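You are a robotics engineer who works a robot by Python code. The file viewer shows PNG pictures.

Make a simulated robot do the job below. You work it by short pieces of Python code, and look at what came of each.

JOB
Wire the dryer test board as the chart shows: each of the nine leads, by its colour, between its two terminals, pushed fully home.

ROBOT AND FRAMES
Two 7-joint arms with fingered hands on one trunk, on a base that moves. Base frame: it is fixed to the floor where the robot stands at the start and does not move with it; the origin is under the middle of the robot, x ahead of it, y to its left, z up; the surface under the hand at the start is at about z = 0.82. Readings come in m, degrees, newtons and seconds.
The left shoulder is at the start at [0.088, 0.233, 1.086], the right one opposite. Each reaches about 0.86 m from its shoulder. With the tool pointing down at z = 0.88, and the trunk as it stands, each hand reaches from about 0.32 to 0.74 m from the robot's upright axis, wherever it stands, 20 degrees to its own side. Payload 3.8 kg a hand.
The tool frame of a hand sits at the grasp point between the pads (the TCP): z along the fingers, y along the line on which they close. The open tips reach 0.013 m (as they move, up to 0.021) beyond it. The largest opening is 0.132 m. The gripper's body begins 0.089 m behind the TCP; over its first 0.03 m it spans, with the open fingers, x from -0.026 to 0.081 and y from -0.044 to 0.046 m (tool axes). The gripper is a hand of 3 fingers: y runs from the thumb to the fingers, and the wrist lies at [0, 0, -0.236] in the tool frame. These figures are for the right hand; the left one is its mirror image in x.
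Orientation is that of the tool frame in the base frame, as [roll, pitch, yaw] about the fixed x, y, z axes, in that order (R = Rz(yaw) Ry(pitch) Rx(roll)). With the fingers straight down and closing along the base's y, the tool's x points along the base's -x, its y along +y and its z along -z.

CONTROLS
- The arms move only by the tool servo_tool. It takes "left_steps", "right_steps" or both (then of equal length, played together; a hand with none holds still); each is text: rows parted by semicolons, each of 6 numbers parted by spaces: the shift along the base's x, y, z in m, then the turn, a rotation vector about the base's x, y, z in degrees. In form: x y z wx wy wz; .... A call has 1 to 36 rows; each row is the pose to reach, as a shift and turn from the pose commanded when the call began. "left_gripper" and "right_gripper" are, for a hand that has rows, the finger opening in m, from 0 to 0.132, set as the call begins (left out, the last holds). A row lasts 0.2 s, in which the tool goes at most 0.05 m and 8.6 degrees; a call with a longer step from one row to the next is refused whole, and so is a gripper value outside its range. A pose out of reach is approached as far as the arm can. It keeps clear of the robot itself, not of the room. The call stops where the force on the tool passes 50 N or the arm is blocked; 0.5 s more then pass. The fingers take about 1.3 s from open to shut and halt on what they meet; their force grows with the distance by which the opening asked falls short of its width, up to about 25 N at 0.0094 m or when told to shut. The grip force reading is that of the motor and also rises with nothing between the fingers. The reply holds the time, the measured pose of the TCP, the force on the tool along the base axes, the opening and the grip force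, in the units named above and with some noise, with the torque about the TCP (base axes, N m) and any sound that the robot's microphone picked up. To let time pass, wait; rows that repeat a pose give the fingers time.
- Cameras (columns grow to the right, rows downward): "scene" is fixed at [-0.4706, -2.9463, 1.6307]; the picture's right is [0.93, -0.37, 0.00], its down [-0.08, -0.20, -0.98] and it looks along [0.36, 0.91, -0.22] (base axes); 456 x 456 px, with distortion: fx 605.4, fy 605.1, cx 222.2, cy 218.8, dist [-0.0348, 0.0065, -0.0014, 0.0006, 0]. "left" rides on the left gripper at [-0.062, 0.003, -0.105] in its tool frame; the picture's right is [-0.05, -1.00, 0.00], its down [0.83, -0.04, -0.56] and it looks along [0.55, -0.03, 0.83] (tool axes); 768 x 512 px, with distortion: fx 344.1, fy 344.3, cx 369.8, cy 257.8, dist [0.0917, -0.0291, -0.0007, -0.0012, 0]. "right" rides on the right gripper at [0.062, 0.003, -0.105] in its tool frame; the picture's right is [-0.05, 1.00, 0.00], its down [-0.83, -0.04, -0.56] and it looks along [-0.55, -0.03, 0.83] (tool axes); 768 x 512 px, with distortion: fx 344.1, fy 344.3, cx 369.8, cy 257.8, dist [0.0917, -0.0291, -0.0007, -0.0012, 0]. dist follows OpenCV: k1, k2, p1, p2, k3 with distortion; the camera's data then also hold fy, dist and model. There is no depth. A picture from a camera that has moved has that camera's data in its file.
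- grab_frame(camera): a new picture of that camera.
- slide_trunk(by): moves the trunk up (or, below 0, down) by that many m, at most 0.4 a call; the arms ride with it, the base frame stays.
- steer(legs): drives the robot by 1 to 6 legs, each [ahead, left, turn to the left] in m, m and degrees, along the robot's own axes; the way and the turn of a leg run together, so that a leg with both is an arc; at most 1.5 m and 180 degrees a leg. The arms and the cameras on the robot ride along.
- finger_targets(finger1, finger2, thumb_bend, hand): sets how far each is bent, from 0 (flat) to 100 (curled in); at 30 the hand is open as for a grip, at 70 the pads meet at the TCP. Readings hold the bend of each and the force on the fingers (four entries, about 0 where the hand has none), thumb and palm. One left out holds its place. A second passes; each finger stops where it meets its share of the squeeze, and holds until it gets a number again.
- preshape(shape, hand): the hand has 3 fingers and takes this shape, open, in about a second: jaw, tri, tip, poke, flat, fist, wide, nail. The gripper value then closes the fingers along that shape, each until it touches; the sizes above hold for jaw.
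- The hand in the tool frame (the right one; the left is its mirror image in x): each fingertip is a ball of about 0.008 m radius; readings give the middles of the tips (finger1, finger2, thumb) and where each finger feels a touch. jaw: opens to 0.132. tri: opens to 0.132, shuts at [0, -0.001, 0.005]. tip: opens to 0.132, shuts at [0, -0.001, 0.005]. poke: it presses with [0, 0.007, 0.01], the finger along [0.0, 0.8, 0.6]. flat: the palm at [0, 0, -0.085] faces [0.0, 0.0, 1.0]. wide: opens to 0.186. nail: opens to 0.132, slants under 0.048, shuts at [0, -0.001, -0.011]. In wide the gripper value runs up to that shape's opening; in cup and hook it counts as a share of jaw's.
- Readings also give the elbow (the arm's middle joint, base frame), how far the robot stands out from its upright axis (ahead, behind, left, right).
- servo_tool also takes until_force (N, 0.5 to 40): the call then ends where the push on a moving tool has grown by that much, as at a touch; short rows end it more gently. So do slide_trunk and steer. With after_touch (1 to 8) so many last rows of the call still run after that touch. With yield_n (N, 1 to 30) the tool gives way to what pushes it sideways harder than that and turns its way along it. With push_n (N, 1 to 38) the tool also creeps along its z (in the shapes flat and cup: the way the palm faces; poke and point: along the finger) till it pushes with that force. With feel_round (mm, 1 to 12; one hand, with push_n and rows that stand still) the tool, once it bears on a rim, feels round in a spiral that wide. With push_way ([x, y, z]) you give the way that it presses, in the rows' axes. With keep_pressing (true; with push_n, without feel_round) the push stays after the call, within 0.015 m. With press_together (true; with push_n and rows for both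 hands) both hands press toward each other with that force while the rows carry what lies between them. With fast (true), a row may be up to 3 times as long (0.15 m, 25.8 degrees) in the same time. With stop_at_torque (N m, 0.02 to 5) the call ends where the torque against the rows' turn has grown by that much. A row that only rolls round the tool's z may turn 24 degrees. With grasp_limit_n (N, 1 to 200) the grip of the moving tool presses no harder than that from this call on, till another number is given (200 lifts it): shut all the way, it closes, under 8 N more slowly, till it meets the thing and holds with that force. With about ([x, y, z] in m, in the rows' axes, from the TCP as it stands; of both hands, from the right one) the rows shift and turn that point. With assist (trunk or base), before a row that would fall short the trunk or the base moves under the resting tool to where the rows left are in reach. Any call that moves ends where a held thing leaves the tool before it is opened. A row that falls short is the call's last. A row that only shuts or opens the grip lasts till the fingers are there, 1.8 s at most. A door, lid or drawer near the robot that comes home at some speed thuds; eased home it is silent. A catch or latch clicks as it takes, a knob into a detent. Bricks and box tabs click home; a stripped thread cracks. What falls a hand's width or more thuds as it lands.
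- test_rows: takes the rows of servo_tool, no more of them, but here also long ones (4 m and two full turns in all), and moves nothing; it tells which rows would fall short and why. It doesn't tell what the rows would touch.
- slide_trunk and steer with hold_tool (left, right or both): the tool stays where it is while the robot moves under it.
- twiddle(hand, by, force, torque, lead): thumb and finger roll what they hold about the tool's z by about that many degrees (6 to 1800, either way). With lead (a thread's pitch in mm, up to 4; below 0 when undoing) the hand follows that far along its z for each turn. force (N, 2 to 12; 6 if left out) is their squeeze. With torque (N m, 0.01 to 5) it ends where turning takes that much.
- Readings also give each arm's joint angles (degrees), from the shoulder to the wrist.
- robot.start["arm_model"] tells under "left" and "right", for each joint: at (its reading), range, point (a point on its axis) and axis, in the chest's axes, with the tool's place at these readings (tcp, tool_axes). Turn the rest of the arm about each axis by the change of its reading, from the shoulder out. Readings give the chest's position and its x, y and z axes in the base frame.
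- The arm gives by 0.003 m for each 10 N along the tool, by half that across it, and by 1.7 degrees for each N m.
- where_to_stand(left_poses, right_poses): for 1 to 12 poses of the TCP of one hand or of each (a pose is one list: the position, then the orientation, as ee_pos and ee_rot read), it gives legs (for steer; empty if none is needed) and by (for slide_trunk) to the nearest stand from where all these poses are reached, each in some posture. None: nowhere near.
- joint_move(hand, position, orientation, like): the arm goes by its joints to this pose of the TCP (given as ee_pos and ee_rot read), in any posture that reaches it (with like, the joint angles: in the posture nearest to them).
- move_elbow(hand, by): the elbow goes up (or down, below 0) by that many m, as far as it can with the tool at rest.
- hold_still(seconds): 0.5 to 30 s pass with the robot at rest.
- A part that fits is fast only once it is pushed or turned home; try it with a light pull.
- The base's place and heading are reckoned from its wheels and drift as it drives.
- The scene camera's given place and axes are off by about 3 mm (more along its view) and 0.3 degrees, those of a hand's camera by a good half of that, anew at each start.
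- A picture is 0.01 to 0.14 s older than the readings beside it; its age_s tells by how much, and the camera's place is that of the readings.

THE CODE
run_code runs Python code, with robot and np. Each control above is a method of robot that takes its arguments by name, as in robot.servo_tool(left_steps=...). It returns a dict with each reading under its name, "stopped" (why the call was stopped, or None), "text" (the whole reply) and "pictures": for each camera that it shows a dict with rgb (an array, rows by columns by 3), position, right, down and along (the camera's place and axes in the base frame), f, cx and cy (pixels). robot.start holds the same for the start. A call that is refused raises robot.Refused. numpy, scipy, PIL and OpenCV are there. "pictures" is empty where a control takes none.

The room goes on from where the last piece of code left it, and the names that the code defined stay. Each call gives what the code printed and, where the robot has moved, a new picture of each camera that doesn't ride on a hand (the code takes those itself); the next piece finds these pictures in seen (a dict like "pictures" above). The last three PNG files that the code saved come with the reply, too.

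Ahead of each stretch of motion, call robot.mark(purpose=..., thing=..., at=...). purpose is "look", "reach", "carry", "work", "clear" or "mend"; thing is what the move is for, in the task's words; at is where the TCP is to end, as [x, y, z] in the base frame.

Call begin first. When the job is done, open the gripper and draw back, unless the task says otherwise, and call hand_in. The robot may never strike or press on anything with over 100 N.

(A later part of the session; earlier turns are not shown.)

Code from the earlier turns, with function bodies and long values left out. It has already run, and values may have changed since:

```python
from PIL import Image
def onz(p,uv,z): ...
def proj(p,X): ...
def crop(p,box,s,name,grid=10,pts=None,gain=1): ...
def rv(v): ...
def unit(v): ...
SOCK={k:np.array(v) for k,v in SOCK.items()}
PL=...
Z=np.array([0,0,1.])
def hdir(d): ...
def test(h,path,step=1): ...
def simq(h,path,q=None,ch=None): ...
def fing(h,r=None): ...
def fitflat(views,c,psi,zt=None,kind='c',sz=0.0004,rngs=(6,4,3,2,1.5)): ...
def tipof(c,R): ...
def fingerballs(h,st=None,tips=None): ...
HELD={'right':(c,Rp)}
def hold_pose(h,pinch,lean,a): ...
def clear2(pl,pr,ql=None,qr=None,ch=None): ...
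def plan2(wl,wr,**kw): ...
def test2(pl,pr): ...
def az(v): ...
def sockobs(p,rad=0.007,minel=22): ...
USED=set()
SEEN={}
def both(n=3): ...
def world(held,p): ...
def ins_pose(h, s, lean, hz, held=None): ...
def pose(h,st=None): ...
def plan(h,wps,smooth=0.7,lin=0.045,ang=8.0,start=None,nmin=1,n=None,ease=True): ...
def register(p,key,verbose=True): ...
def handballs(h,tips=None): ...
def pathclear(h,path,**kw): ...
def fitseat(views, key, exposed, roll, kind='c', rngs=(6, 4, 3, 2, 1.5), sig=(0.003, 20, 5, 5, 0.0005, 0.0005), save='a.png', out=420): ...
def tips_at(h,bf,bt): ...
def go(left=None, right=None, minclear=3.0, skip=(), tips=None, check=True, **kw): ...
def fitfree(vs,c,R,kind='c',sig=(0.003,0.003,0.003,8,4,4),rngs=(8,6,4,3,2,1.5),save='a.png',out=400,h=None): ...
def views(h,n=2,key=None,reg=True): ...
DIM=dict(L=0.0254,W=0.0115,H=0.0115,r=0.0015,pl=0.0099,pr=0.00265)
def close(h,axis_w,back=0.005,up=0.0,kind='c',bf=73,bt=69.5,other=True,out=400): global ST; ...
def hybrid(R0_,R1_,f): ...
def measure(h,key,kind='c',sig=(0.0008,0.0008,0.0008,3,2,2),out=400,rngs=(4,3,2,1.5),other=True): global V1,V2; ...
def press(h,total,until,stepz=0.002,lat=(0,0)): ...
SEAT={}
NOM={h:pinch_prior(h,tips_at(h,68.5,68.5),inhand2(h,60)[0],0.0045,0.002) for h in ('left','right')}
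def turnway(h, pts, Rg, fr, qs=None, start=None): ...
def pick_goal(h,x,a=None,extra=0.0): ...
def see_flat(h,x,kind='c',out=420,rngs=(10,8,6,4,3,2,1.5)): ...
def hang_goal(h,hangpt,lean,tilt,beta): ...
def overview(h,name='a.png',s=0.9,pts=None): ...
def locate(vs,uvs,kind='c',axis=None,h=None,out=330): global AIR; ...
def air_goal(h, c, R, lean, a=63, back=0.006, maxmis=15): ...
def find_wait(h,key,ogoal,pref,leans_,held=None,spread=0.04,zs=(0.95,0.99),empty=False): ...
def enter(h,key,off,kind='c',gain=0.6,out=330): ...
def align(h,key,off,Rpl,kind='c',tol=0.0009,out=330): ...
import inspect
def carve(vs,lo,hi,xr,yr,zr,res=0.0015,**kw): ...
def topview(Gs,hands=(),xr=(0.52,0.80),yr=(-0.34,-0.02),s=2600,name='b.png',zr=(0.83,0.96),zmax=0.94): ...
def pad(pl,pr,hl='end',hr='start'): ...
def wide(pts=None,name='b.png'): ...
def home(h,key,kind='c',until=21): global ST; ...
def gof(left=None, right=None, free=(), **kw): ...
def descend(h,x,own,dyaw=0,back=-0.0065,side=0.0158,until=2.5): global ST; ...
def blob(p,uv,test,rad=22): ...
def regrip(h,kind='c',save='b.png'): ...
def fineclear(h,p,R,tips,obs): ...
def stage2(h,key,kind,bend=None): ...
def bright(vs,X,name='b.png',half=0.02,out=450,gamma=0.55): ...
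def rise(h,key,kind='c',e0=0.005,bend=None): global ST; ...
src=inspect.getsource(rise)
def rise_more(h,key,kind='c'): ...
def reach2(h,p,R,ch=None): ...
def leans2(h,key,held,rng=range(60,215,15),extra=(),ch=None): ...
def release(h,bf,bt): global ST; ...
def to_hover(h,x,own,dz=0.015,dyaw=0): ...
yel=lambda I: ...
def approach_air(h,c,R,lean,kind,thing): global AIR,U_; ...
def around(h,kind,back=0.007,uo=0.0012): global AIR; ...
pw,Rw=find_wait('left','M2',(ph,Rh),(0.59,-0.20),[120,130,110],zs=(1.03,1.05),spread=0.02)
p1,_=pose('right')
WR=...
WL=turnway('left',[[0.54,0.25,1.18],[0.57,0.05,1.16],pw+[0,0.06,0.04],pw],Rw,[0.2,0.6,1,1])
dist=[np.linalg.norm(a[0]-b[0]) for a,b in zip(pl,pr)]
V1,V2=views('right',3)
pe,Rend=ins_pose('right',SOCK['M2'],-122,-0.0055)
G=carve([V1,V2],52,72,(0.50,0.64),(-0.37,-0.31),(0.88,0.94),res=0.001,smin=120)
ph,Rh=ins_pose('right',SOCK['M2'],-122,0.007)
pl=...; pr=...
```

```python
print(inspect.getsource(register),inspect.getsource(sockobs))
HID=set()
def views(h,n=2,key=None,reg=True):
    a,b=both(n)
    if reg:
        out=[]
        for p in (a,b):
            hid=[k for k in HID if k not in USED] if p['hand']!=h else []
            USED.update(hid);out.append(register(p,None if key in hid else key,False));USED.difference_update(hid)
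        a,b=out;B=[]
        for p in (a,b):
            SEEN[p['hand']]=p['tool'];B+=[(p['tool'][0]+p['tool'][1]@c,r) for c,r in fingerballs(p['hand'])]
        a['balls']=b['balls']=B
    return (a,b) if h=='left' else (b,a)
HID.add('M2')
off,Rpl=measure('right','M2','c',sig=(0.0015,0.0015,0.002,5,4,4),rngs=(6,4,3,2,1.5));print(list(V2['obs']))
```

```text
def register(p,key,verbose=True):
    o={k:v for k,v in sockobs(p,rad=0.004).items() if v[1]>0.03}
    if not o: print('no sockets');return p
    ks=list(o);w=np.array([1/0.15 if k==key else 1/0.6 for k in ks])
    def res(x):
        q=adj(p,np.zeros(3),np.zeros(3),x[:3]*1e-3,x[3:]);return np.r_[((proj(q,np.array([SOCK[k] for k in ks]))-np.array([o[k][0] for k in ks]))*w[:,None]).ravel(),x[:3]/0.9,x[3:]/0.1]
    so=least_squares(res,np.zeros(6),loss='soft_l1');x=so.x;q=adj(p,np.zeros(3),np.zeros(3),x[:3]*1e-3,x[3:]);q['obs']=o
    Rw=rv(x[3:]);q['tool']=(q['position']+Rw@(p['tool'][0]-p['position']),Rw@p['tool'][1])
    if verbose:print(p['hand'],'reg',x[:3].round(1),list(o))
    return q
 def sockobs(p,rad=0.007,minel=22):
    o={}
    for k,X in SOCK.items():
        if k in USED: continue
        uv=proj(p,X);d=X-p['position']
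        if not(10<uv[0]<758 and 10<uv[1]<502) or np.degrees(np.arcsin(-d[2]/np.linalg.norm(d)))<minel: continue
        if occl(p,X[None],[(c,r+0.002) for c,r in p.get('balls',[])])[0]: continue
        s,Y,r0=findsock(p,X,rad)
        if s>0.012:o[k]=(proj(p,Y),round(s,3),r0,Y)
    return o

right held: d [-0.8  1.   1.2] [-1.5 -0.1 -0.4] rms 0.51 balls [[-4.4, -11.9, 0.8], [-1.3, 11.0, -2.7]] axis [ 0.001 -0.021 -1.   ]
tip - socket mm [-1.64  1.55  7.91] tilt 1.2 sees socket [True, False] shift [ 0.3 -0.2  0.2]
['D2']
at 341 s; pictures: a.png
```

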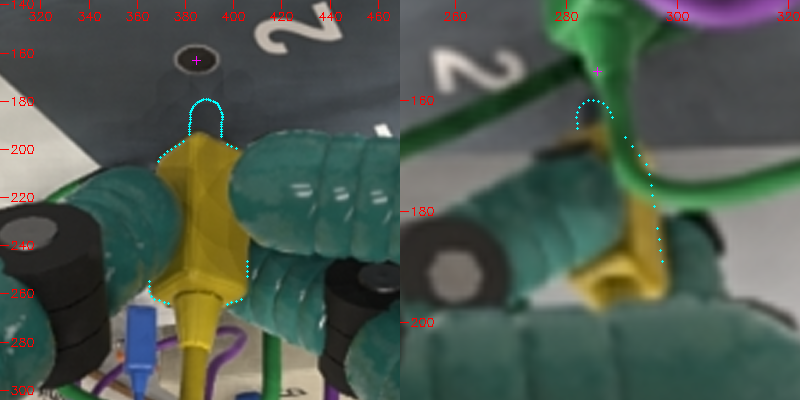

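```python
robot.mark(purpose='work',thing='yellow plug into motor 2',at=[float(v) for v in ph-0.017*Z])
off,Rpl=align('right','M2',off,Rpl,'c',tol=0.0011)
if np.linalg.norm(off[:2])<0.0016:
    F=enter('right','M2',off,'c')
```

```text
right held: d [-0.   0.1  0. ] [-1.7  1.2 -0.2] rms 0.52 balls [[-4.3, -12.0, 0.3], [-3.9, 11.6, -2.1]] axis [ 0.019 -0.006 -1.   ]
tip - socket mm [ 0.96 -0.52  1.59] tilt 1.2 sees socket [True, False] shift [ 0.3  0.1 -0. ]
t 342.7 right [ 0.5754 -0.3495  0.9081] err [-0.7  0.3  1.7] 0.7 deg F [0.1, 0.0, 3.0] ff 12.1 12.1 q [  57   95  -28   92  119  -66 -146]
at 343 s; pictures: scene, a.png, b.png
```

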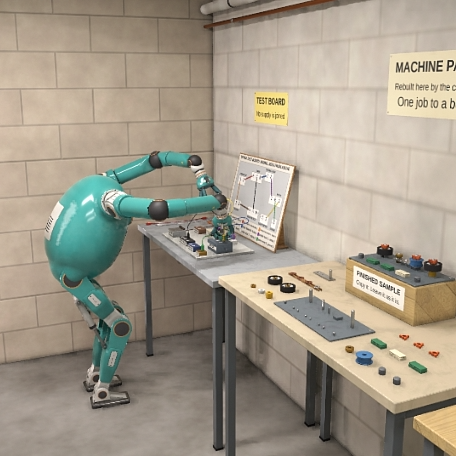

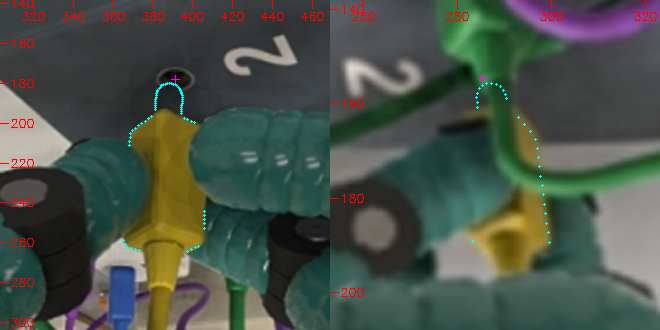

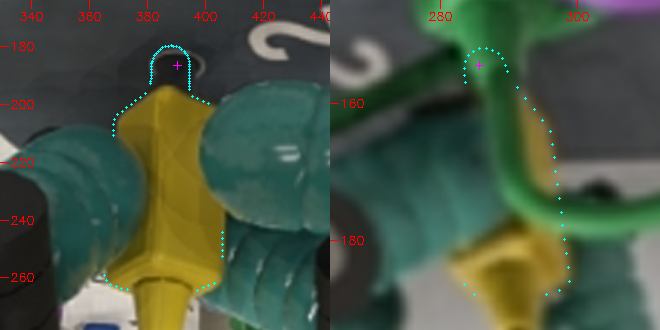

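```python
def stage1(h,key,kind,until=8.0,total=0.013,lat=(0,0)):
    r=press(h,total,until,lat=lat)
    own,oth=views(h,3);cw,Rw_=world(HELD[h],own);vs=[own];uv=proj(oth,SOCK[key]+0.015*Z)
    if 15<uv[0]<753 and 15<uv[1]<497 and oth.get('obs'):vs.append(oth)
    print(list(own.get('obs',{})),list(oth.get('obs',{})),'kin depth',((tipof(cw,Rw_)-SOCK[key])*1e3).round(1),r['stopped'] is not None)
    e,c,R=fitseat(vs,key,0.0055,az(Rw_[:,2]),kind,(6,5,4,3,2,1.5),out=400,sig=(0.002,8,3,3,0.001,0.001))
    SEAT[h]=(e,c,R,own);return e,c,R
e,c,R=stage1('right','M2','c',7.0,lat=0.0008*hdir(148)[:2]);fing('right')
```

```text
t 344.4 pressed 4.4 mm F [-4.3, 2.7, -0.5] ff [0.0, 5.0, 0.0, 0.1, 0.2, 0.1] []
['D1', 'D2'] ['D2'] kin depth [-1.2  2.1 -7.6] True
M2 pin showing 4.3 mm axis [-0.124  0.076 -0.989] roll -149 xy [ 0.4 -0.4] rms 0.49
right tips mm [[11.6, 16.0, -10.0], [-12.1, 7.1, 4.8], [0.5, -15.5, 5.8]] bend [70.0, 70.0, 68.0] ff [0.0, 5.0, 0.0, 0.1, 0.2, 0.1] gap 0.0231 F [-4.3, 2.7, -0.5]
at 345 s; pictures: scene, a.png
```

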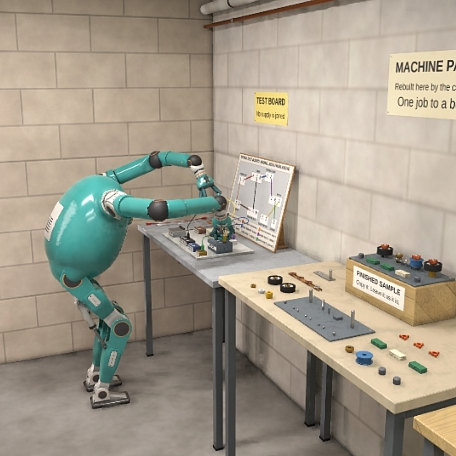

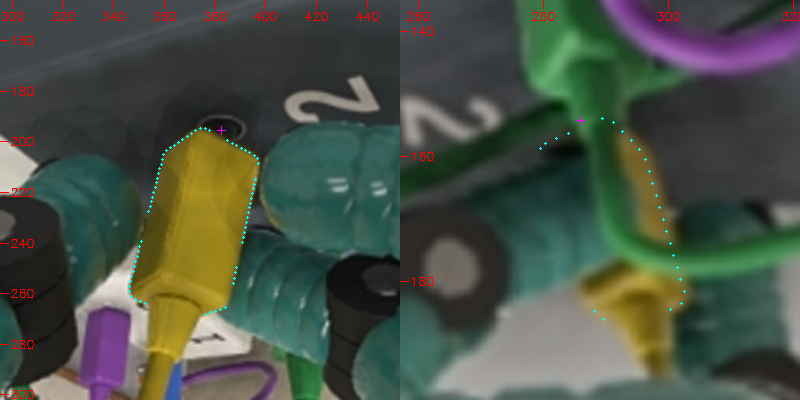

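```python
def upright(h,key,f=0.75):
    e,c,R,own=SEAT[h];k=np.cross(R[:,0],-Z);R2_=rv(unit(k)*np.degrees(np.arcsin(np.linalg.norm(k)))*f)@R;SEAT[h]=(e,SOCK[key]-R2_[:,0]*(e+DIM['L']/2),R2_,own)
upright('right','M2')
exec(src.replace('abs(skew)>7','abs(skew)>11').replace('+0.0103-','+0.011-'))
e,c,R,o=stage2('right','M2','c')
```

```text
after opening ff [0.1, 0.0, 0.0, 0.0, 0.0, 0.1] [70.0, 64.0, 66.0]
rise by [-2.2 -0.8 21. ] skew 15.3 -> 3.0
M2 pin showing 4.5 mm axis [-0.046  0.056 -0.997] roll -147 xy [-0.3 -0. ] rms 0.58
tips over the shoulder by [ 1.   0.9 10.2]
at 347 s; pictures: scene, a.png
```

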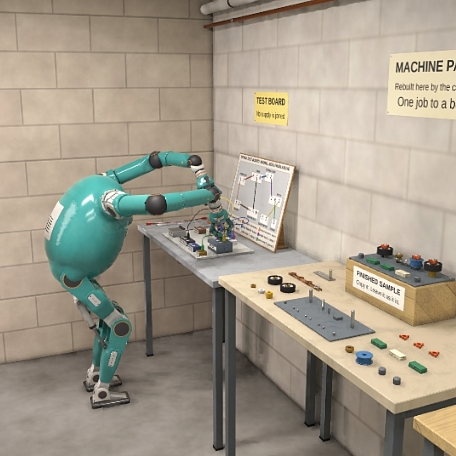

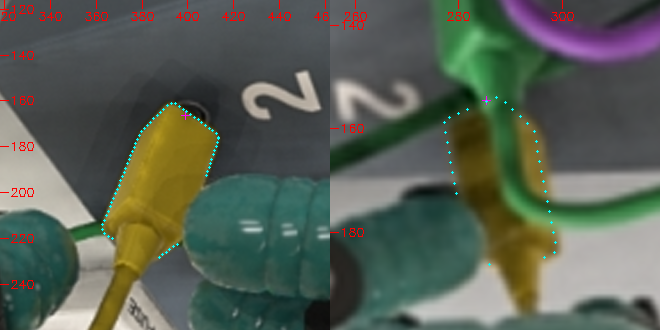

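```python
r=home('right','M2','c')
```

```text
t 350.1 pressed 7.5 mm F [-2.8, 2.5, 6.7] ff [0.1, 8.8, 0.0, 0.1, 0.9, 0.0] ['heard: snap']
right tips mm [[11.6, 16.0, -10.0], [-12.5, 5.1, 3.8], [-0.1, -8.5, 4.3]] bend [70.0, 72.0, 70.0] ff [0.1, 8.8, 0.0, 0.1, 0.9, 0.0] gap 0.0157 F [-2.8, 2.5, 6.7]
stopped in row 10 (right hand): the force on the tool changed by as much as was asked; the commanded pose now lies on the row's line, as far along as the tool got
M2 pin showing -0.1 mm axis [-0.064  0.018 -0.998] roll -151 xy [ 0.  -0.2] rms 0.53
at 350 s; pictures: scene, a.png
```

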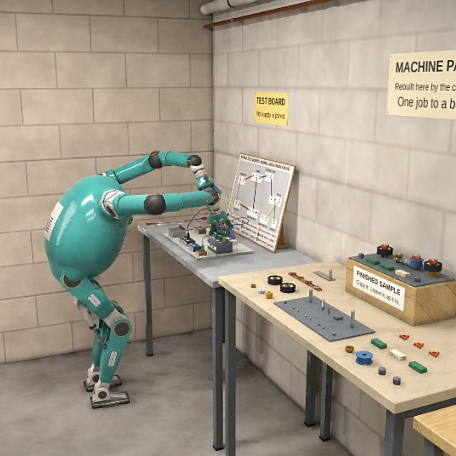

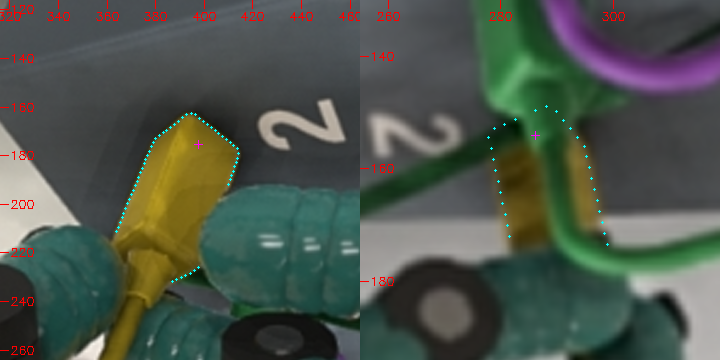

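```python
HID.clear();regrip('left','c')
ph,Rh=ins_pose('left',SOCK['D2'],120,0.007)
pw,Rw=find_wait('right','D2',(ph,Rh),(0.51,-0.41),[-125,-135,-115],held=NOM['right'],zs=(0.98,1.0),spread=0.03)
p0,Rq=pose('left');p1,R1_=pose('right')
WR=turnway('right',[p1+0.03*hdir(-122)+0.03*Z,pw+[0.02,0.0,0.0],pw],Rw,[0,0.8,1])
WL=turnway('left',[[0.54,-0.225,1.04],[0.475,-0.255,1.0],ph+0.04*Z,ph],Rh,[0.3,0.9,1,1])
pl,pr=pad(plan('left',WL,smooth=0.6,lin=0.03),plan('right',WR,smooth=0.6,lin=0.03),'end','end')
print(len(pl),clear2(pl,pr),simq('left',pl),simq('right',pr),pathclear('left',pl),pathclear('right',pr[1:]),test2(pl,pr))
```

```text
left held: d [-0.6 -1.2 -0.6] [-2.7 -1.4 -2.2] rms 0.34 balls [[-7.7, 12.4, 5.3], [-7.5, -11.7, 3.7]] axis [ 0.014  0.041 -0.999]
finger clearance ([6.7, 12.0, 11.8], 69)
wait [ 0.51 -0.38  0.98] -135 sees True [531. 157.] margin 18 clear 0.135 apart 0.17
11 [0.129 0.121 0.106 0.096 0.094 0.099 0.108 0.121 0.132 0.135 0.135] {'q': array([ 127.,   13.,  -84.,   89., -110.,   55.,  123.]), 'err': np.float64(0.0), 'margin': 28, 'endm': 36, 'dq': 6, 'elbow': array([0.42, 0.16, 1.13])} {'q': array([  86.,  119.,  -56.,  104.,  130.,  -65., -152.]), 'err': np.float64(0.0001), 'margin': 18, 'endm': 20, 'dq': 7, 'elbow': array([ 0.12, -0.51,  1.2 ])} (24.6, 'door', 'f1nail', 10) (22.5, 'plugM2', 'f2nail', 0) every row is in reach
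at 350 s; pictures: scene, b.png
```

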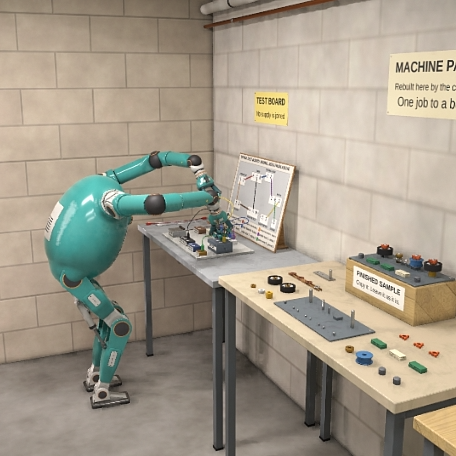

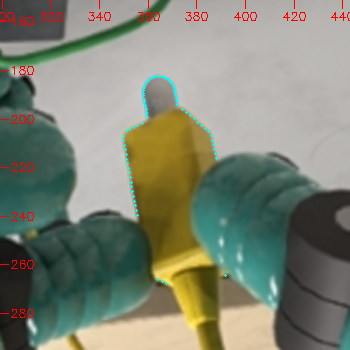

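```python
robot.mark(purpose='clear',thing='yellow plug in motor 2',at=[float(v) for v in pw])
release('right',62,61)
pl,pr=pad(plan('left',WL,smooth=0.6,lin=0.03),plan('right',WR,smooth=0.6,lin=0.03),'end','end')
robot.mark(purpose='carry',thing='yellow plug to door 2',at=[float(v) for v in ph])
r=gof(pl,pr,free=('right',))
off,Rpl=measure('left','D2','c',sig=(0.0015,0.0015,0.002,5,4,4),rngs=(6,4,3,2,1.5));wide(SOCK['D2'])
```

```text
right tips mm [[11.6, 16.0, -10.0], [-12.2, 21.8, 4.6], [0.3, -22.9, 4.2]] bend [70.0, 62.0, 61.0] ff [0.1, 0.1, 0.1, 0.0, 0.1, 0.0] gap 0.0282 F [0.3, 0.3, 1.3]
t 354.7 left [ 0.4544 -0.2562  0.8926] err [ 1.   1.4 -0.9] 0.4 deg F [0.2, 0.3, -0.2] ff 8.1 8.2 q [ 142   12 -102   89  -97   37  128]
t 354.7 right [ 0.5075 -0.3867  1.0057] err [ 2.7  1.2 -2.6] 1.7 deg F [0.7, 0.8, 0.5] ff 0.1 0.0 q [  61  125  -39  104  140  -58 -158]
left held: d [ 0.9  0.4 -1.1] [-0.9  2.2  0.9] rms 0.60 balls [[-8.6, 12.1, 6.3], [-8.8, -12.0, 4.3]] axis [ 0.011 -0.037 -0.999]
tip - socket mm [0.01 0.45 4.11] tilt 2.2 sees socket [True, True] shift [ 0.3 -0.4  0. ]
at 355 s; pictures: scene, a.png, b.png
```

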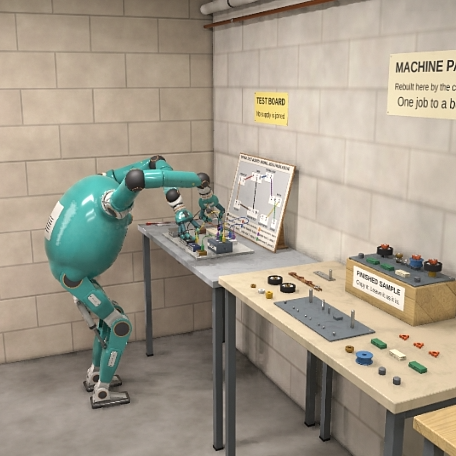

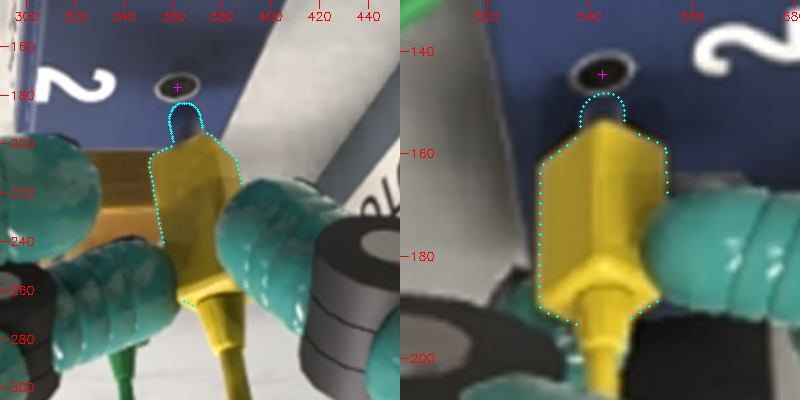

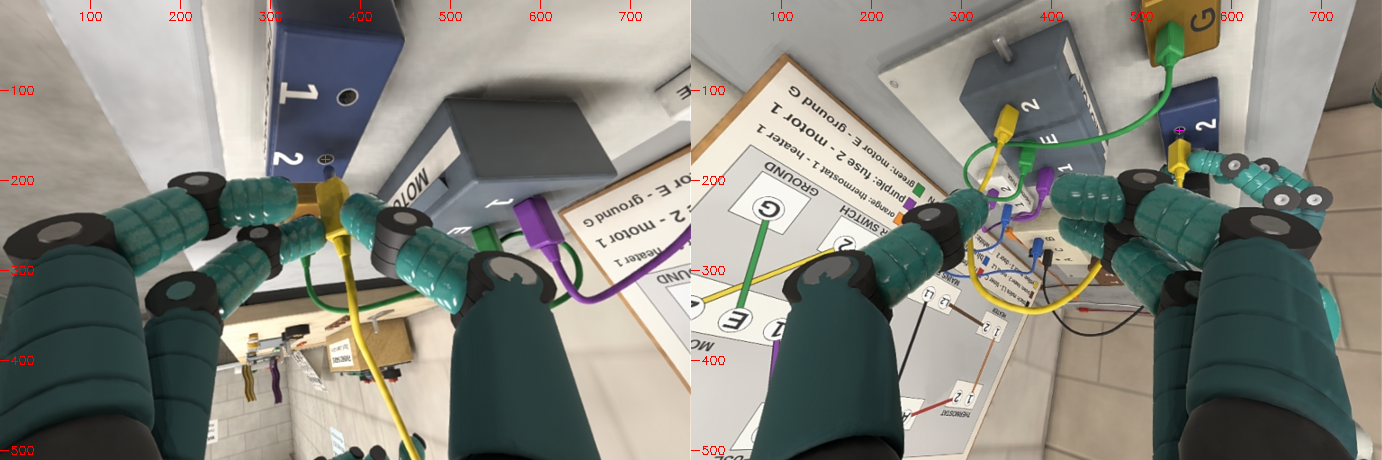

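```python
robot.mark(purpose='work',thing='yellow plug into door 2',at=[float(v) for v in ph-0.017*Z])
F=enter('left','D2',off,'c')
```

```text
t 355.7 left [ 0.453  -0.2567  0.8856] err [-0.4  1.1  0. ] 0.4 deg F [0.4, 0.2, 1.5] ff 8.4 8.8 q [ 142   12 -102   89  -98   37  129]
at 356 s; pictures: scene, b.png
```

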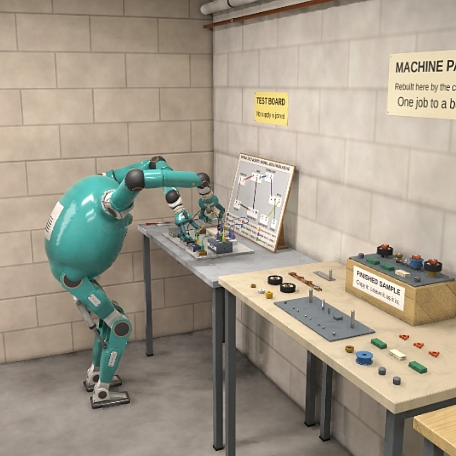

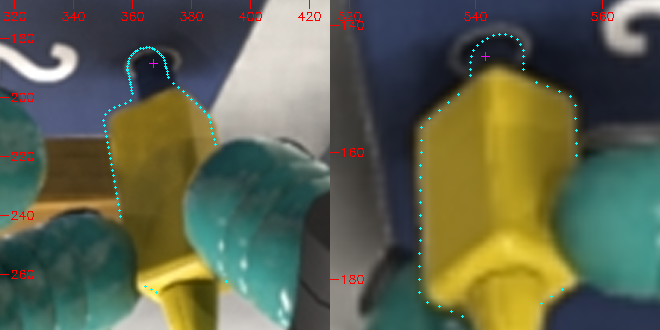

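```python
e,c,R=stage1('left','D2','c',7.5,total=0.013);fing('left')
```

```text
t 357.5 pressed 3.4 mm F [0.0, -0.7, 3.4] ff [0.0, 9.2, 0.1, 0.0, 8.7, 0.0] []
['D1'] ['TA'] kin depth [-1.   0.9 -5.7] True
D2 pin showing 5.2 mm axis [ 0.033 -0.035 -0.999] roll 137 xy [-0.3  0.4] rms 0.59
left tips mm [[-11.6, 19.1, -10.9], [11.7, 7.0, 3.4], [0.2, -14.1, 1.1]] bend [69.0, 71.0, 64.0] ff [0.0, 9.2, 0.1, 0.0, 8.7, 0.0] gap 0.0214 F [0.0, -0.7, 3.4]
at 358 s; pictures: scene, a.png
```

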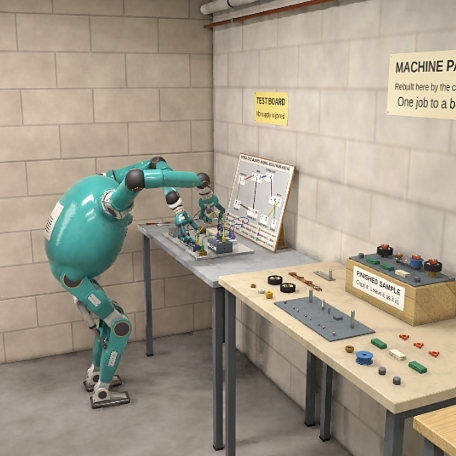

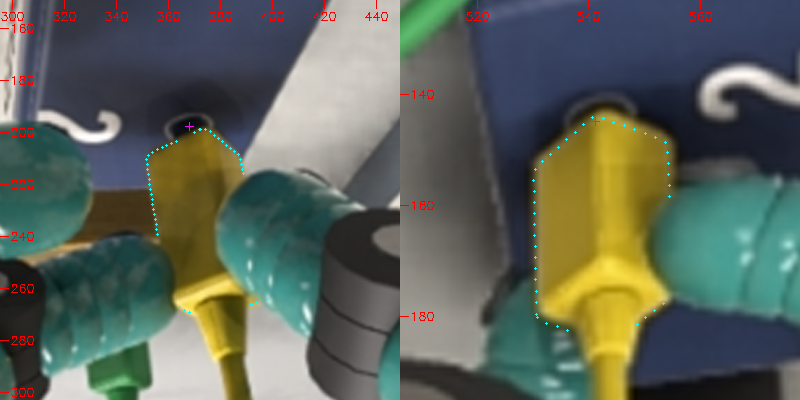

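```python
e,c,R,o=stage2('left','D2','c',bend=(66,63))
```

```text
after opening ff [0.0, 0.0, 0.0, 0.0, 0.0, 0.0] [69.0, 66.0, 62.0]
rise by [ 6.  -2.6 19.2] skew 10.5 -> 10.5
D2 pin showing 4.8 mm axis [ 0.05  -0.014 -0.999] roll 136 xy [-0.3  0.6] rms 0.53
tips over the shoulder by [ 2.  -1.   9.5]
at 360 s; pictures: scene, a.png
```

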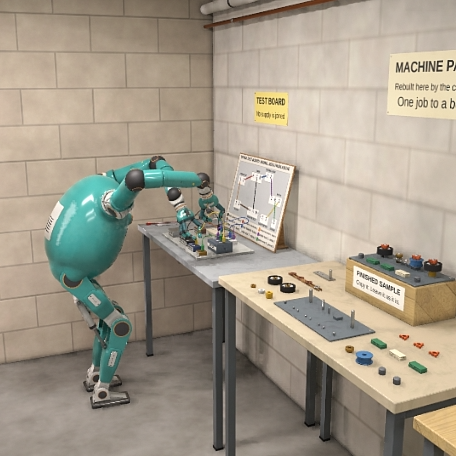

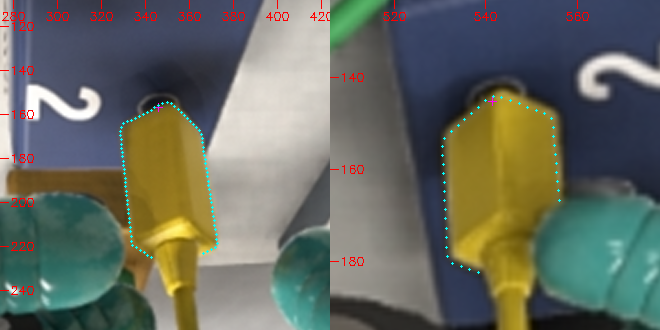

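```python
e,c,R,o=rise_more('left','D2','c')
if np.linalg.norm(o[:2])<0.0022 and o[2]>0.0102 and R[2,0]<-0.997: r=home('left','D2','c')
```

```text
D2 pin showing 4.1 mm axis [ 0.057 -0.017 -0.998] roll 137 xy [ 0.1 -0.4] rms 0.59
tips over the shoulder by [-1.1 -0.2 11.5]
t 363.9 pressed 10.8 mm F [0.9, 1.1, 2.9] ff [0.0, 1.2, 0.0, 0.1, 3.2, 0.1] ['heard: snap']
left tips mm [[-11.6, 19.1, -10.9], [12.4, 7.4, 3.9], [0.5, -8.3, 3.6]] bend [69.0, 71.0, 71.0] ff [0.0, 1.2, 0.0, 0.1, 3.2, 0.1] gap 0.0168 F [0.9, 1.1, 2.9]
stopped in row 10 (left hand): the force on the tool changed by as much as was asked; the commanded pose now lies on the row's line, as far along as the tool got
D2 pin showing -0.5 mm axis [ 0.007  0.004 -1.   ] roll 129 xy [ 0. -0.] rms 0.63
at 364 s; pictures: scene, a.png
```

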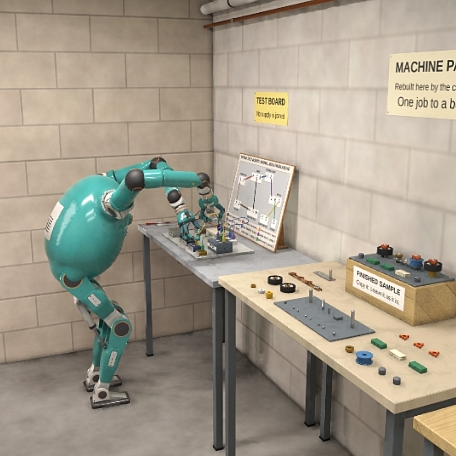

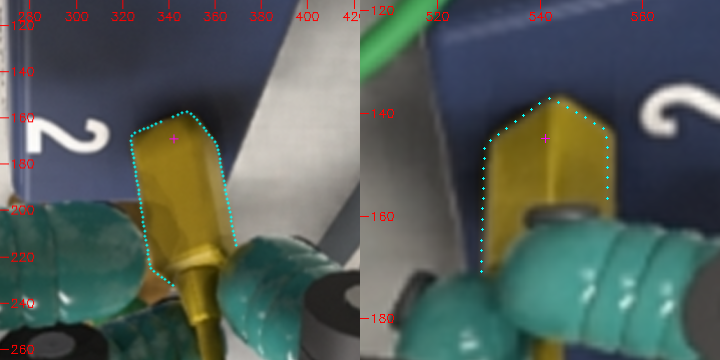

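```python
def pick_path(h,name,first,via,fr,dz=0.016,dyaw=0,approach=(-0.02,0,0.04),a=None):
    x=np.array(PL[name]);pg,Rg=pick_goal(h,[x[0],x[1],x[2]+dyaw],a);ph=pg+dz*Z;ap=rv([0,0,x[2]])@np.array(approach)
    W=turnway(h,[first]+list(via)+[ph+ap,ph],Rg,[0]+list(fr)+[1,1]);return W,pg
p0,Rq=pose('left')
W,pg=pick_path('left','whB',p0+0.03*hdir(120)+0.03*Z,[[0.43,-0.20,1.03],[0.47,-0.05,1.09],[0.60,0.20,1.05],[0.72,0.33,0.96]],[0.05,0.3,0.65,0.9],dz=0.022)
pl=plan('left',W,smooth=0.6,ang=8.3);n=len(pl)
print(n,simq('left',pl),pathclear('left',pl[1:],tips=tips_at('left',64,67)),clear2(pl,[pose('right')]*n).min(),test('left',pl[:36]).split('\n')[0])
```

```text
24 {'q': array([  97.,   70.,  -82.,   85., -145.,   43.,  -40.]), 'err': np.float64(0.0), 'margin': 16, 'endm': 19, 'dq': 12, 'elbow': array([0.35, 0.49, 1.08])} (22.4, 'table', 'thnail', 22) 0.138 every row is in reach
at 364 s; pictures: scene
```

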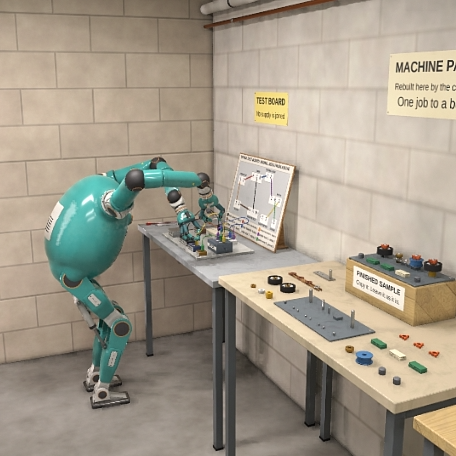

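```python
robot.mark(purpose='clear',thing='yellow plug in door 2',at=[float(v) for v in W[0][0]])
release('left',64,66.5)
robot.mark(purpose='reach',thing='white lead, first plug',at=[float(v) for v in pg])
r=gof(left=pl,free=('left',),minclear=2)
x,own=see_flat('left',np.array(PL['whB']),'l')
crop(own,(0,0,768,512),1,'b.png',grid=100);
```

```text
left tips mm [[-11.6, 19.1, -10.9], [11.4, 17.7, 5.6], [0.0, -16.5, 3.2]] bend [69.0, 64.0, 66.0] ff [0.0, 0.1, 0.0, 0.0, 0.1, 0.0] gap 0.0237 F [-0.4, -0.5, 0.0]
t 370.4 left [0.797  0.3611 0.8598] err [ 3.8 -3.  -1.7] 1.1 deg F [-0.3, -0.3, 0.8] ff 0.0 0.0 q [ 119   66 -116   83 -144   34  -21]
plug [0.8039 0.3682 2.7838 0.8294] rms 0.38
balls in plug frame [array([-4.6, 15.3, 27.5]), array([ -6.9, -20.6,  24.1])]
at 370 s; pictures: scene, a.png, b.png
```

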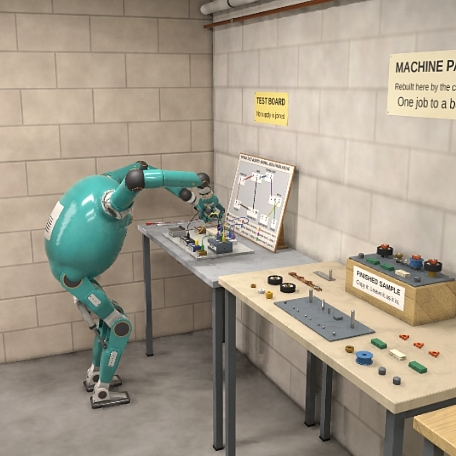

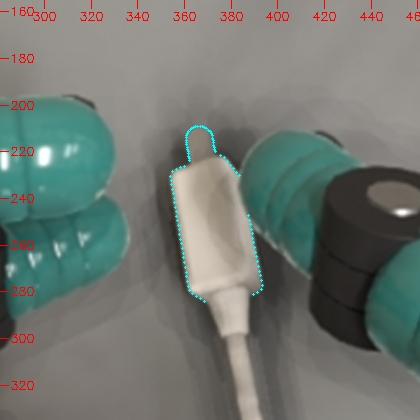

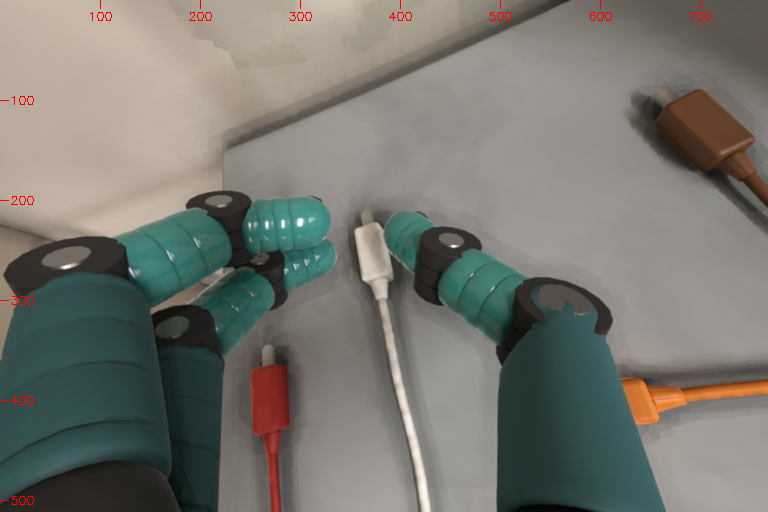

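```python
for nme,uv,ps_ in (('redB',(270,398),5),('brnB',(706,130),12),('orB',(632,402),90)):
    q_=onz(own,np.array(uv),0.83);xx=fitflat([(own,own['balls'])],q_,ps_,x[3]-0.0055,'c',sz=0.0005,rngs=(8,6,4,3,2,1.5));print(nme,PL[nme],xx);PL[nme]=tuple(xx[:3])
r=descend('left',x,own,side=0.0172,back=-0.0065)
x,own=see_flat('left',x,'l',rngs=(5,4,3,2,1.5))
```

```text
plug [0.7511 0.4226 3.854  0.8281] rms 0.44
redB (np.float64(0.7502424659388506), np.float64(0.42808887261363077), np.float64(0.09169844243897235)) [0.7511 0.4226 3.854  0.8281]
plug [ 0.8191  0.2468 13.1318  0.829 ] rms 0.27
brnB (0.822, 0.244, 12.0) [ 0.8191  0.2468 13.1318  0.829 ]
plug [ 0.7382  0.2958 70.0364  0.8292] rms 0.51
orB (0.738, 0.298, 90.0) [ 0.7382  0.2958 70.0364  0.8292]
lateral [-1.   3.3  0. ] to go 20.4 [[ -4.6  15.3  27.5]
 [ -6.9 -20.6  24.1]]
down 24.0 F [0.7, 1.2, 2.0] ff [0.0, 0.1, 0.0, 0.1, 2.8, 0.0] touch [None, None, [0.0049, -0.0181, 0.0151]]
plug [0.802  0.3666 2.864  0.8279] rms 0.36
balls in plug frame [array([-4.4, 19.9,  7.5]), array([ -5.2, -15.4,   3.7])]
at 373 s; pictures: scene, a.png
```

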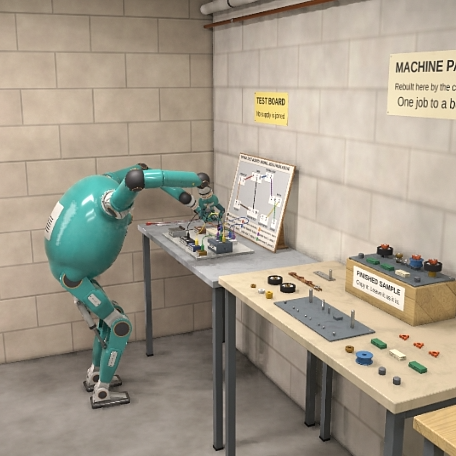

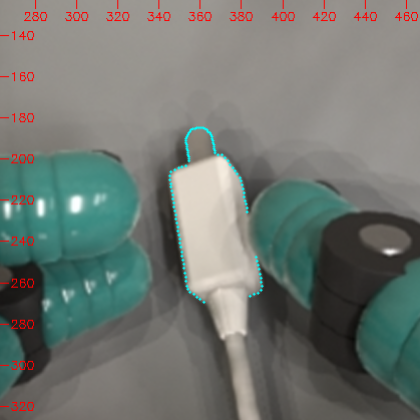

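```python
PL['orB']=(0.738,0.298,91.)
close('left',hdir(x[2]),back=0.005,up=0.004,kind='l',other=False,bt=70.3)
HP=np.array([0.515,0.26,0.902]);p0,Rq=pose('left')
pH=np.array([0.463,0.275,1.177]);_,RH=hang_goal('left',HP,145,17,17)
W=turnway('left',[p0+[0,0,0.02],[0.71,0.365,0.93],[0.53,0.345,1.06],pH+[0.005,0.01,-0.05],pH],RH,[0,0.15,0.6,1,1])
pR,RR=hold_pose('right',HP+0.065*hdir(-125)+0.075*Z,-125,62);p1,_=pose('right')
WR=turnway('right',[p1+[-0.01,0.02,0.06],[0.47,-0.18,1.10],[0.47,-0.03,1.09],[0.47,0.13,1.03],pR],RR,[0.05,0.3,0.6,0.9,1])
pl=plan('left',W,smooth=0.6,ang=8.3);pr=plan('right',WR,smooth=0.6,n=len(pl))
print(len(pl),len(pr),(-RH@HELD['left'][1][:,0]).round(2),simq('left',pl),simq('right',pr),clear2(pl,pr).min(),pathclear('left',pl[1:],skip=('table',)),pathclear('right',pr),test2(pl,pr))
```

```text
left tips mm [[-11.6, 19.1, -10.9], [12.5, 8.1, 3.5], [0.0, -13.6, 7.1]] bend [69.0, 71.0, 70.0] ff [0.0, 10.3, 0.0, 0.1, 13.2, 0.1] gap 0.0225 F [-0.9, 0.9, 4.4]
no sockets
left held: d [ 1.7 -0.4  0.1] [-3.6  2.1 -1. ] rms 0.36 balls [[-7.1, 12.7, 4.4], [-6.7, -12.6, 2.8]] axis [ 0.967  0.252 -0.027]
finger clearance ([4.4, 11.4, 11.0], 80)
20 20 [-0.05 -0.16  0.99] {'q': array([130.,  95., -50., 119., -70.,  97.,  74.]), 'err': np.float64(0.0), 'margin': 13, 'endm': 18, 'dq': 8, 'elbow': array([0.23, 0.54, 1.21])} {'q': array([124.,  30., -69., 101.,  82., -76., -71.]), 'err': np.float64(0.0001), 'margin': 18, 'endm': 39, 'dq': 9, 'elbow': array([ 0.43, -0.19,  1.15])} 0.092 (160.3, 'chart', 'th', 0) (116.9, 'plugM2', 'thnail', 0) every row is in reach
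at 375 s; pictures: scene, a.png
```

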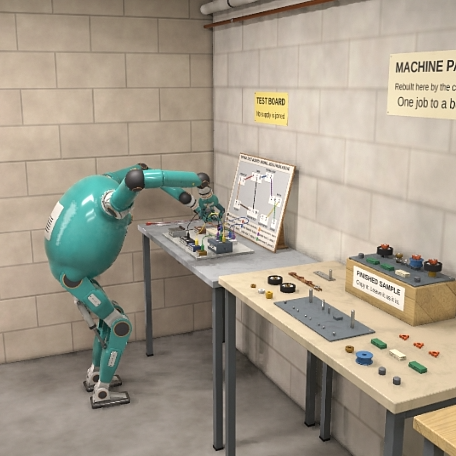

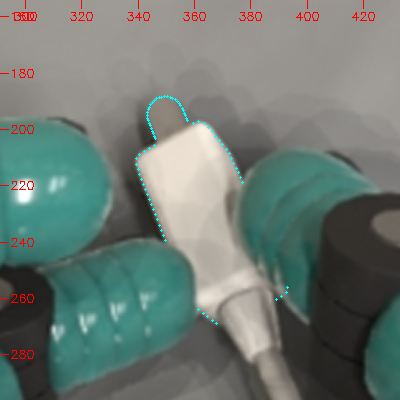

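```python
pl=plan('left',W,smooth=0.6,ang=7.3);pr=plan('right',WR,smooth=0.6,n=len(pl))
robot.mark(purpose='carry',thing='white lead',at=[float(v) for v in pH])
r=go(pl,pr,skip=('table',))
ST=robot.hold_still(seconds=3.0)
own,oth=overview('right',pts=HP)
```

```text
t 379.4 left [0.4661 0.2724 1.1778] err [ 3.1 -2.6  0.8] 1.2 deg F [-0.3, -0.2, -0.3] ff 9.0 9.0 q [150  98 -75 119 -68  89  72]
t 379.4 right [0.4781 0.2012 0.9775] err [ 2.6  1.6 -1.2] 1.6 deg F [1.0, -0.8, 0.2] ff 0.0 0.1 q [118  27 -62 102  74 -82 -72]
no sockets
at 383 s; pictures: scene, a.png
```

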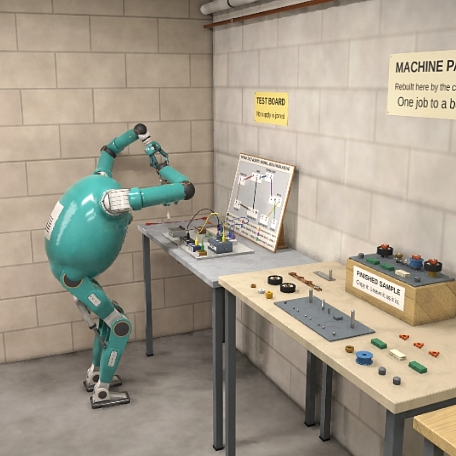

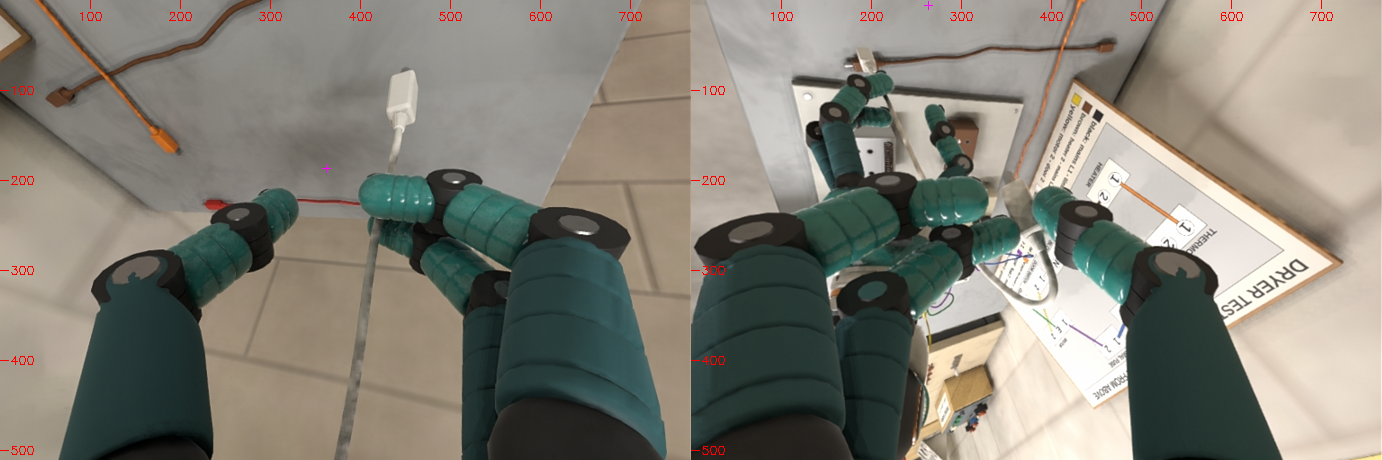

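```python
c,R=locate([own,oth],[(447,106),(194,66)],'l');fing('right')
tp,TR=own['tool'];print([(tp+TR@t).round(4) for t in own['tips']])
Image.fromarray(np.hstack([crop(own,(340,60,540,330),2.5,None,grid=50),crop(oth,(130,30,330,300),2.5,None,grid=50)])).save('b.png')
```

```text
tri [0.4609 0.2049 0.9052] [-2.3  0.4 -1.3 -0.3]
plug [0.4598 0.2054 0.9067] axis [ 0.032 -0.032 -0.999] faces [(10, 0.61), (14, 0.76), (67, 0.89)]
right tips mm [[11.6, 16.0, -10.0], [-12.1, 21.5, 5.3], [-0.5, -23.2, 3.5]] bend [70.0, 62.0, 61.0] ff [0.0, 0.0, 0.0, 0.0, 0.0, 0.0] gap 0.029 F [-0.7, 0.0, 0.0]
[array([0.4582, 0.1898, 0.9775]), array([0.459 , 0.2181, 0.973 ]), array([0.5003, 0.1988, 0.9803])]
at 383 s; pictures: a.png, b.png
```

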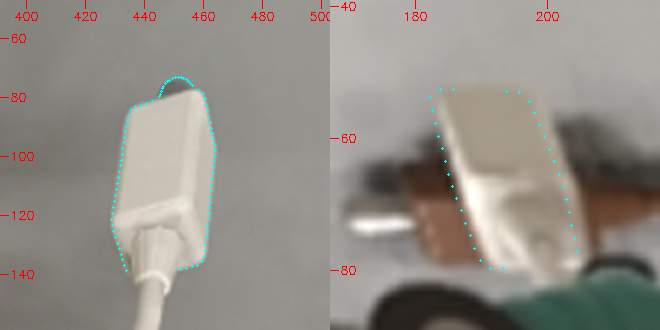

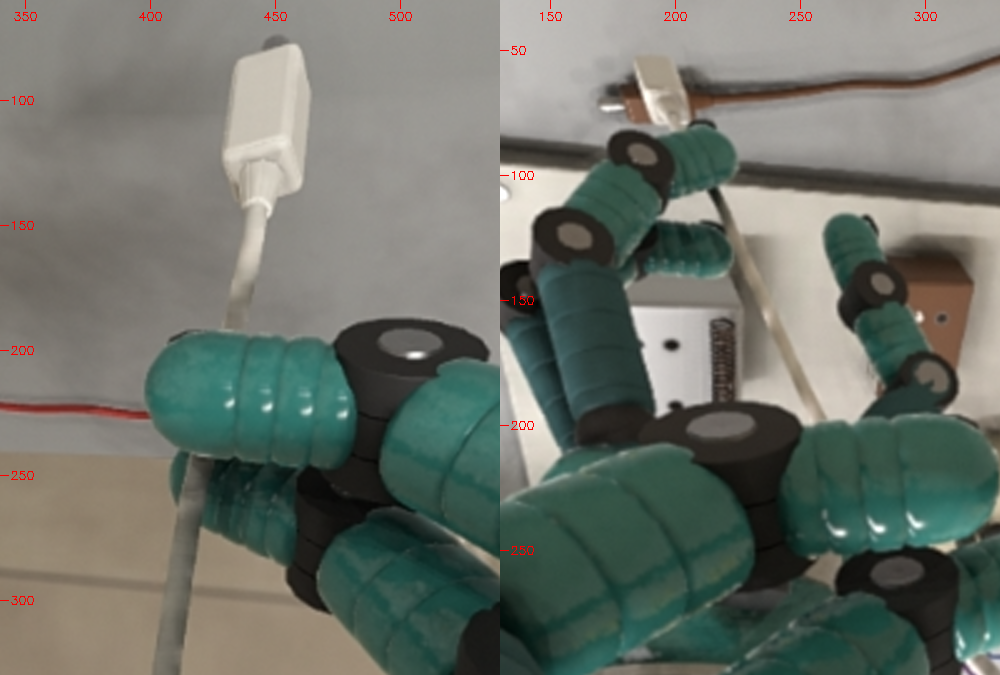

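```python
pg,Rg,u=air_goal('right',c,R,-95);U_=u;p1,R1_=pose('right')
pr=plan('right',[(p1+[-0.019,0.002,-0.004],R1_),(p1+[-0.021,-0.022,-0.025],hybrid(R1_,Rg,0.4)),(pg+0.036*u+0.016*Z,Rg)],smooth=0.3,lin=0.016,ang=6)
S_=np.array([[0.4598+0.04*(z-0.92),0.2054+0.02*(z-0.92),z] for z in np.arange(0.92,1.1,0.005)]);C,r_,nm=handballs('right',np.array(ST['right_fingertips']))
print(az(u),len(pr),simq('right',pr),pathclear('right',pr),[round(float((np.linalg.norm((p+C@Q.T)[:,None]-S_[None],axis=-1).min(1)-r_).min())*1e3,1) for p,Q in [pose('right')]+pr])
robot.mark(purpose='reach',thing='white lead, hanging plug',at=[float(v) for v in pg])
r=go(right=pr)
own,oth=overview('right',pts=c)
```

```text
-94.82431878617857 10 {'q': array([ 112.,   35.,  -64.,  100.,   93.,  -74., -118.]), 'err': np.float64(0.0), 'margin': 33, 'endm': 41, 'dq': 8, 'elbow': array([ 0.44, -0.23,  1.09])} (63.9, 'heater', 'f1', 9) [2.7, 8.9, 12.3, 15.9, 20.5, 22.8, 24.3, 25.9, 26.8, 27.3, 27.5]
t 385.1 right [0.4634 0.164  0.9285] err [ 4.8  0.8 -1.1] 1.9 deg F [-0.1, 0.2, 0.5] ff 0.0 0.1 q [ 107   33  -59  101   89  -77 -118]
no sockets
at 385 s; pictures: scene, a.png
```

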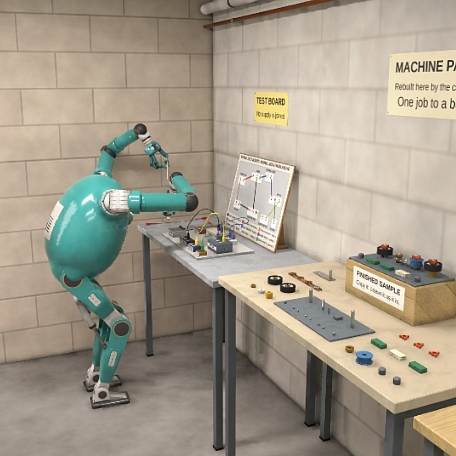

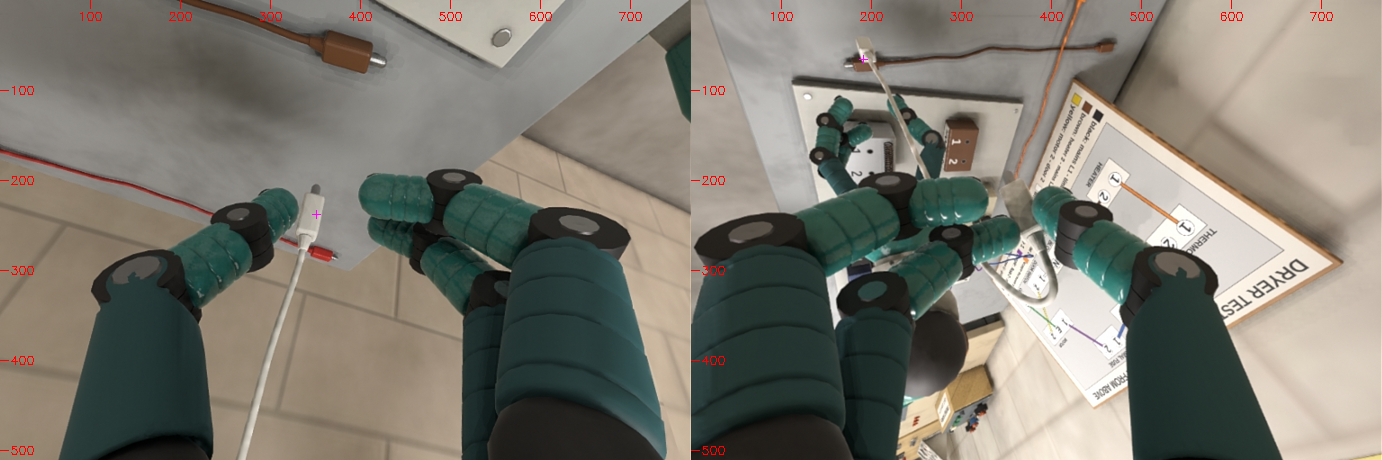

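```python
ST=robot.hold_still(seconds=1.5)
own,oth=views('right',2)
wh=lambda I:(I.min(-1)>165)
uv1=blob(own,(346,238),lambda I:(I[...,0]>150)&(I[...,0]-I[...,2]>8),26);uv2=blob(oth,(193,54),lambda I:(I[...,0]>165)&(I[...,0]-I[...,2]>6),16);print(uv1,uv2)
c,R=locate([own,oth],[uv1,uv2],'l')
AIR=fitfree([own,oth],c,R,'l',h='right',rngs=(5,4,3,2,1.5))
```

```text
no sockets
[346.449  238.6057] [191.106  61.255]
tri [0.4605 0.2086 0.9059] [ 1.6  0.3  1.1 -0. ]
plug [0.4627 0.2081 0.9062] axis [-0.007  0.121 -0.993] faces [(24, 0.58), (24, 0.65), (11, 0.73)]
free plug [0.4626 0.2081 0.9059] moved [-0.1 -0.  -0.3] [ 0.8 -0.4  0.8] rms 0.56
pinch - plug centre (along, n, u) mm [-28.7  -1.3  38.7]
at 387 s; pictures: scene, a.png
```

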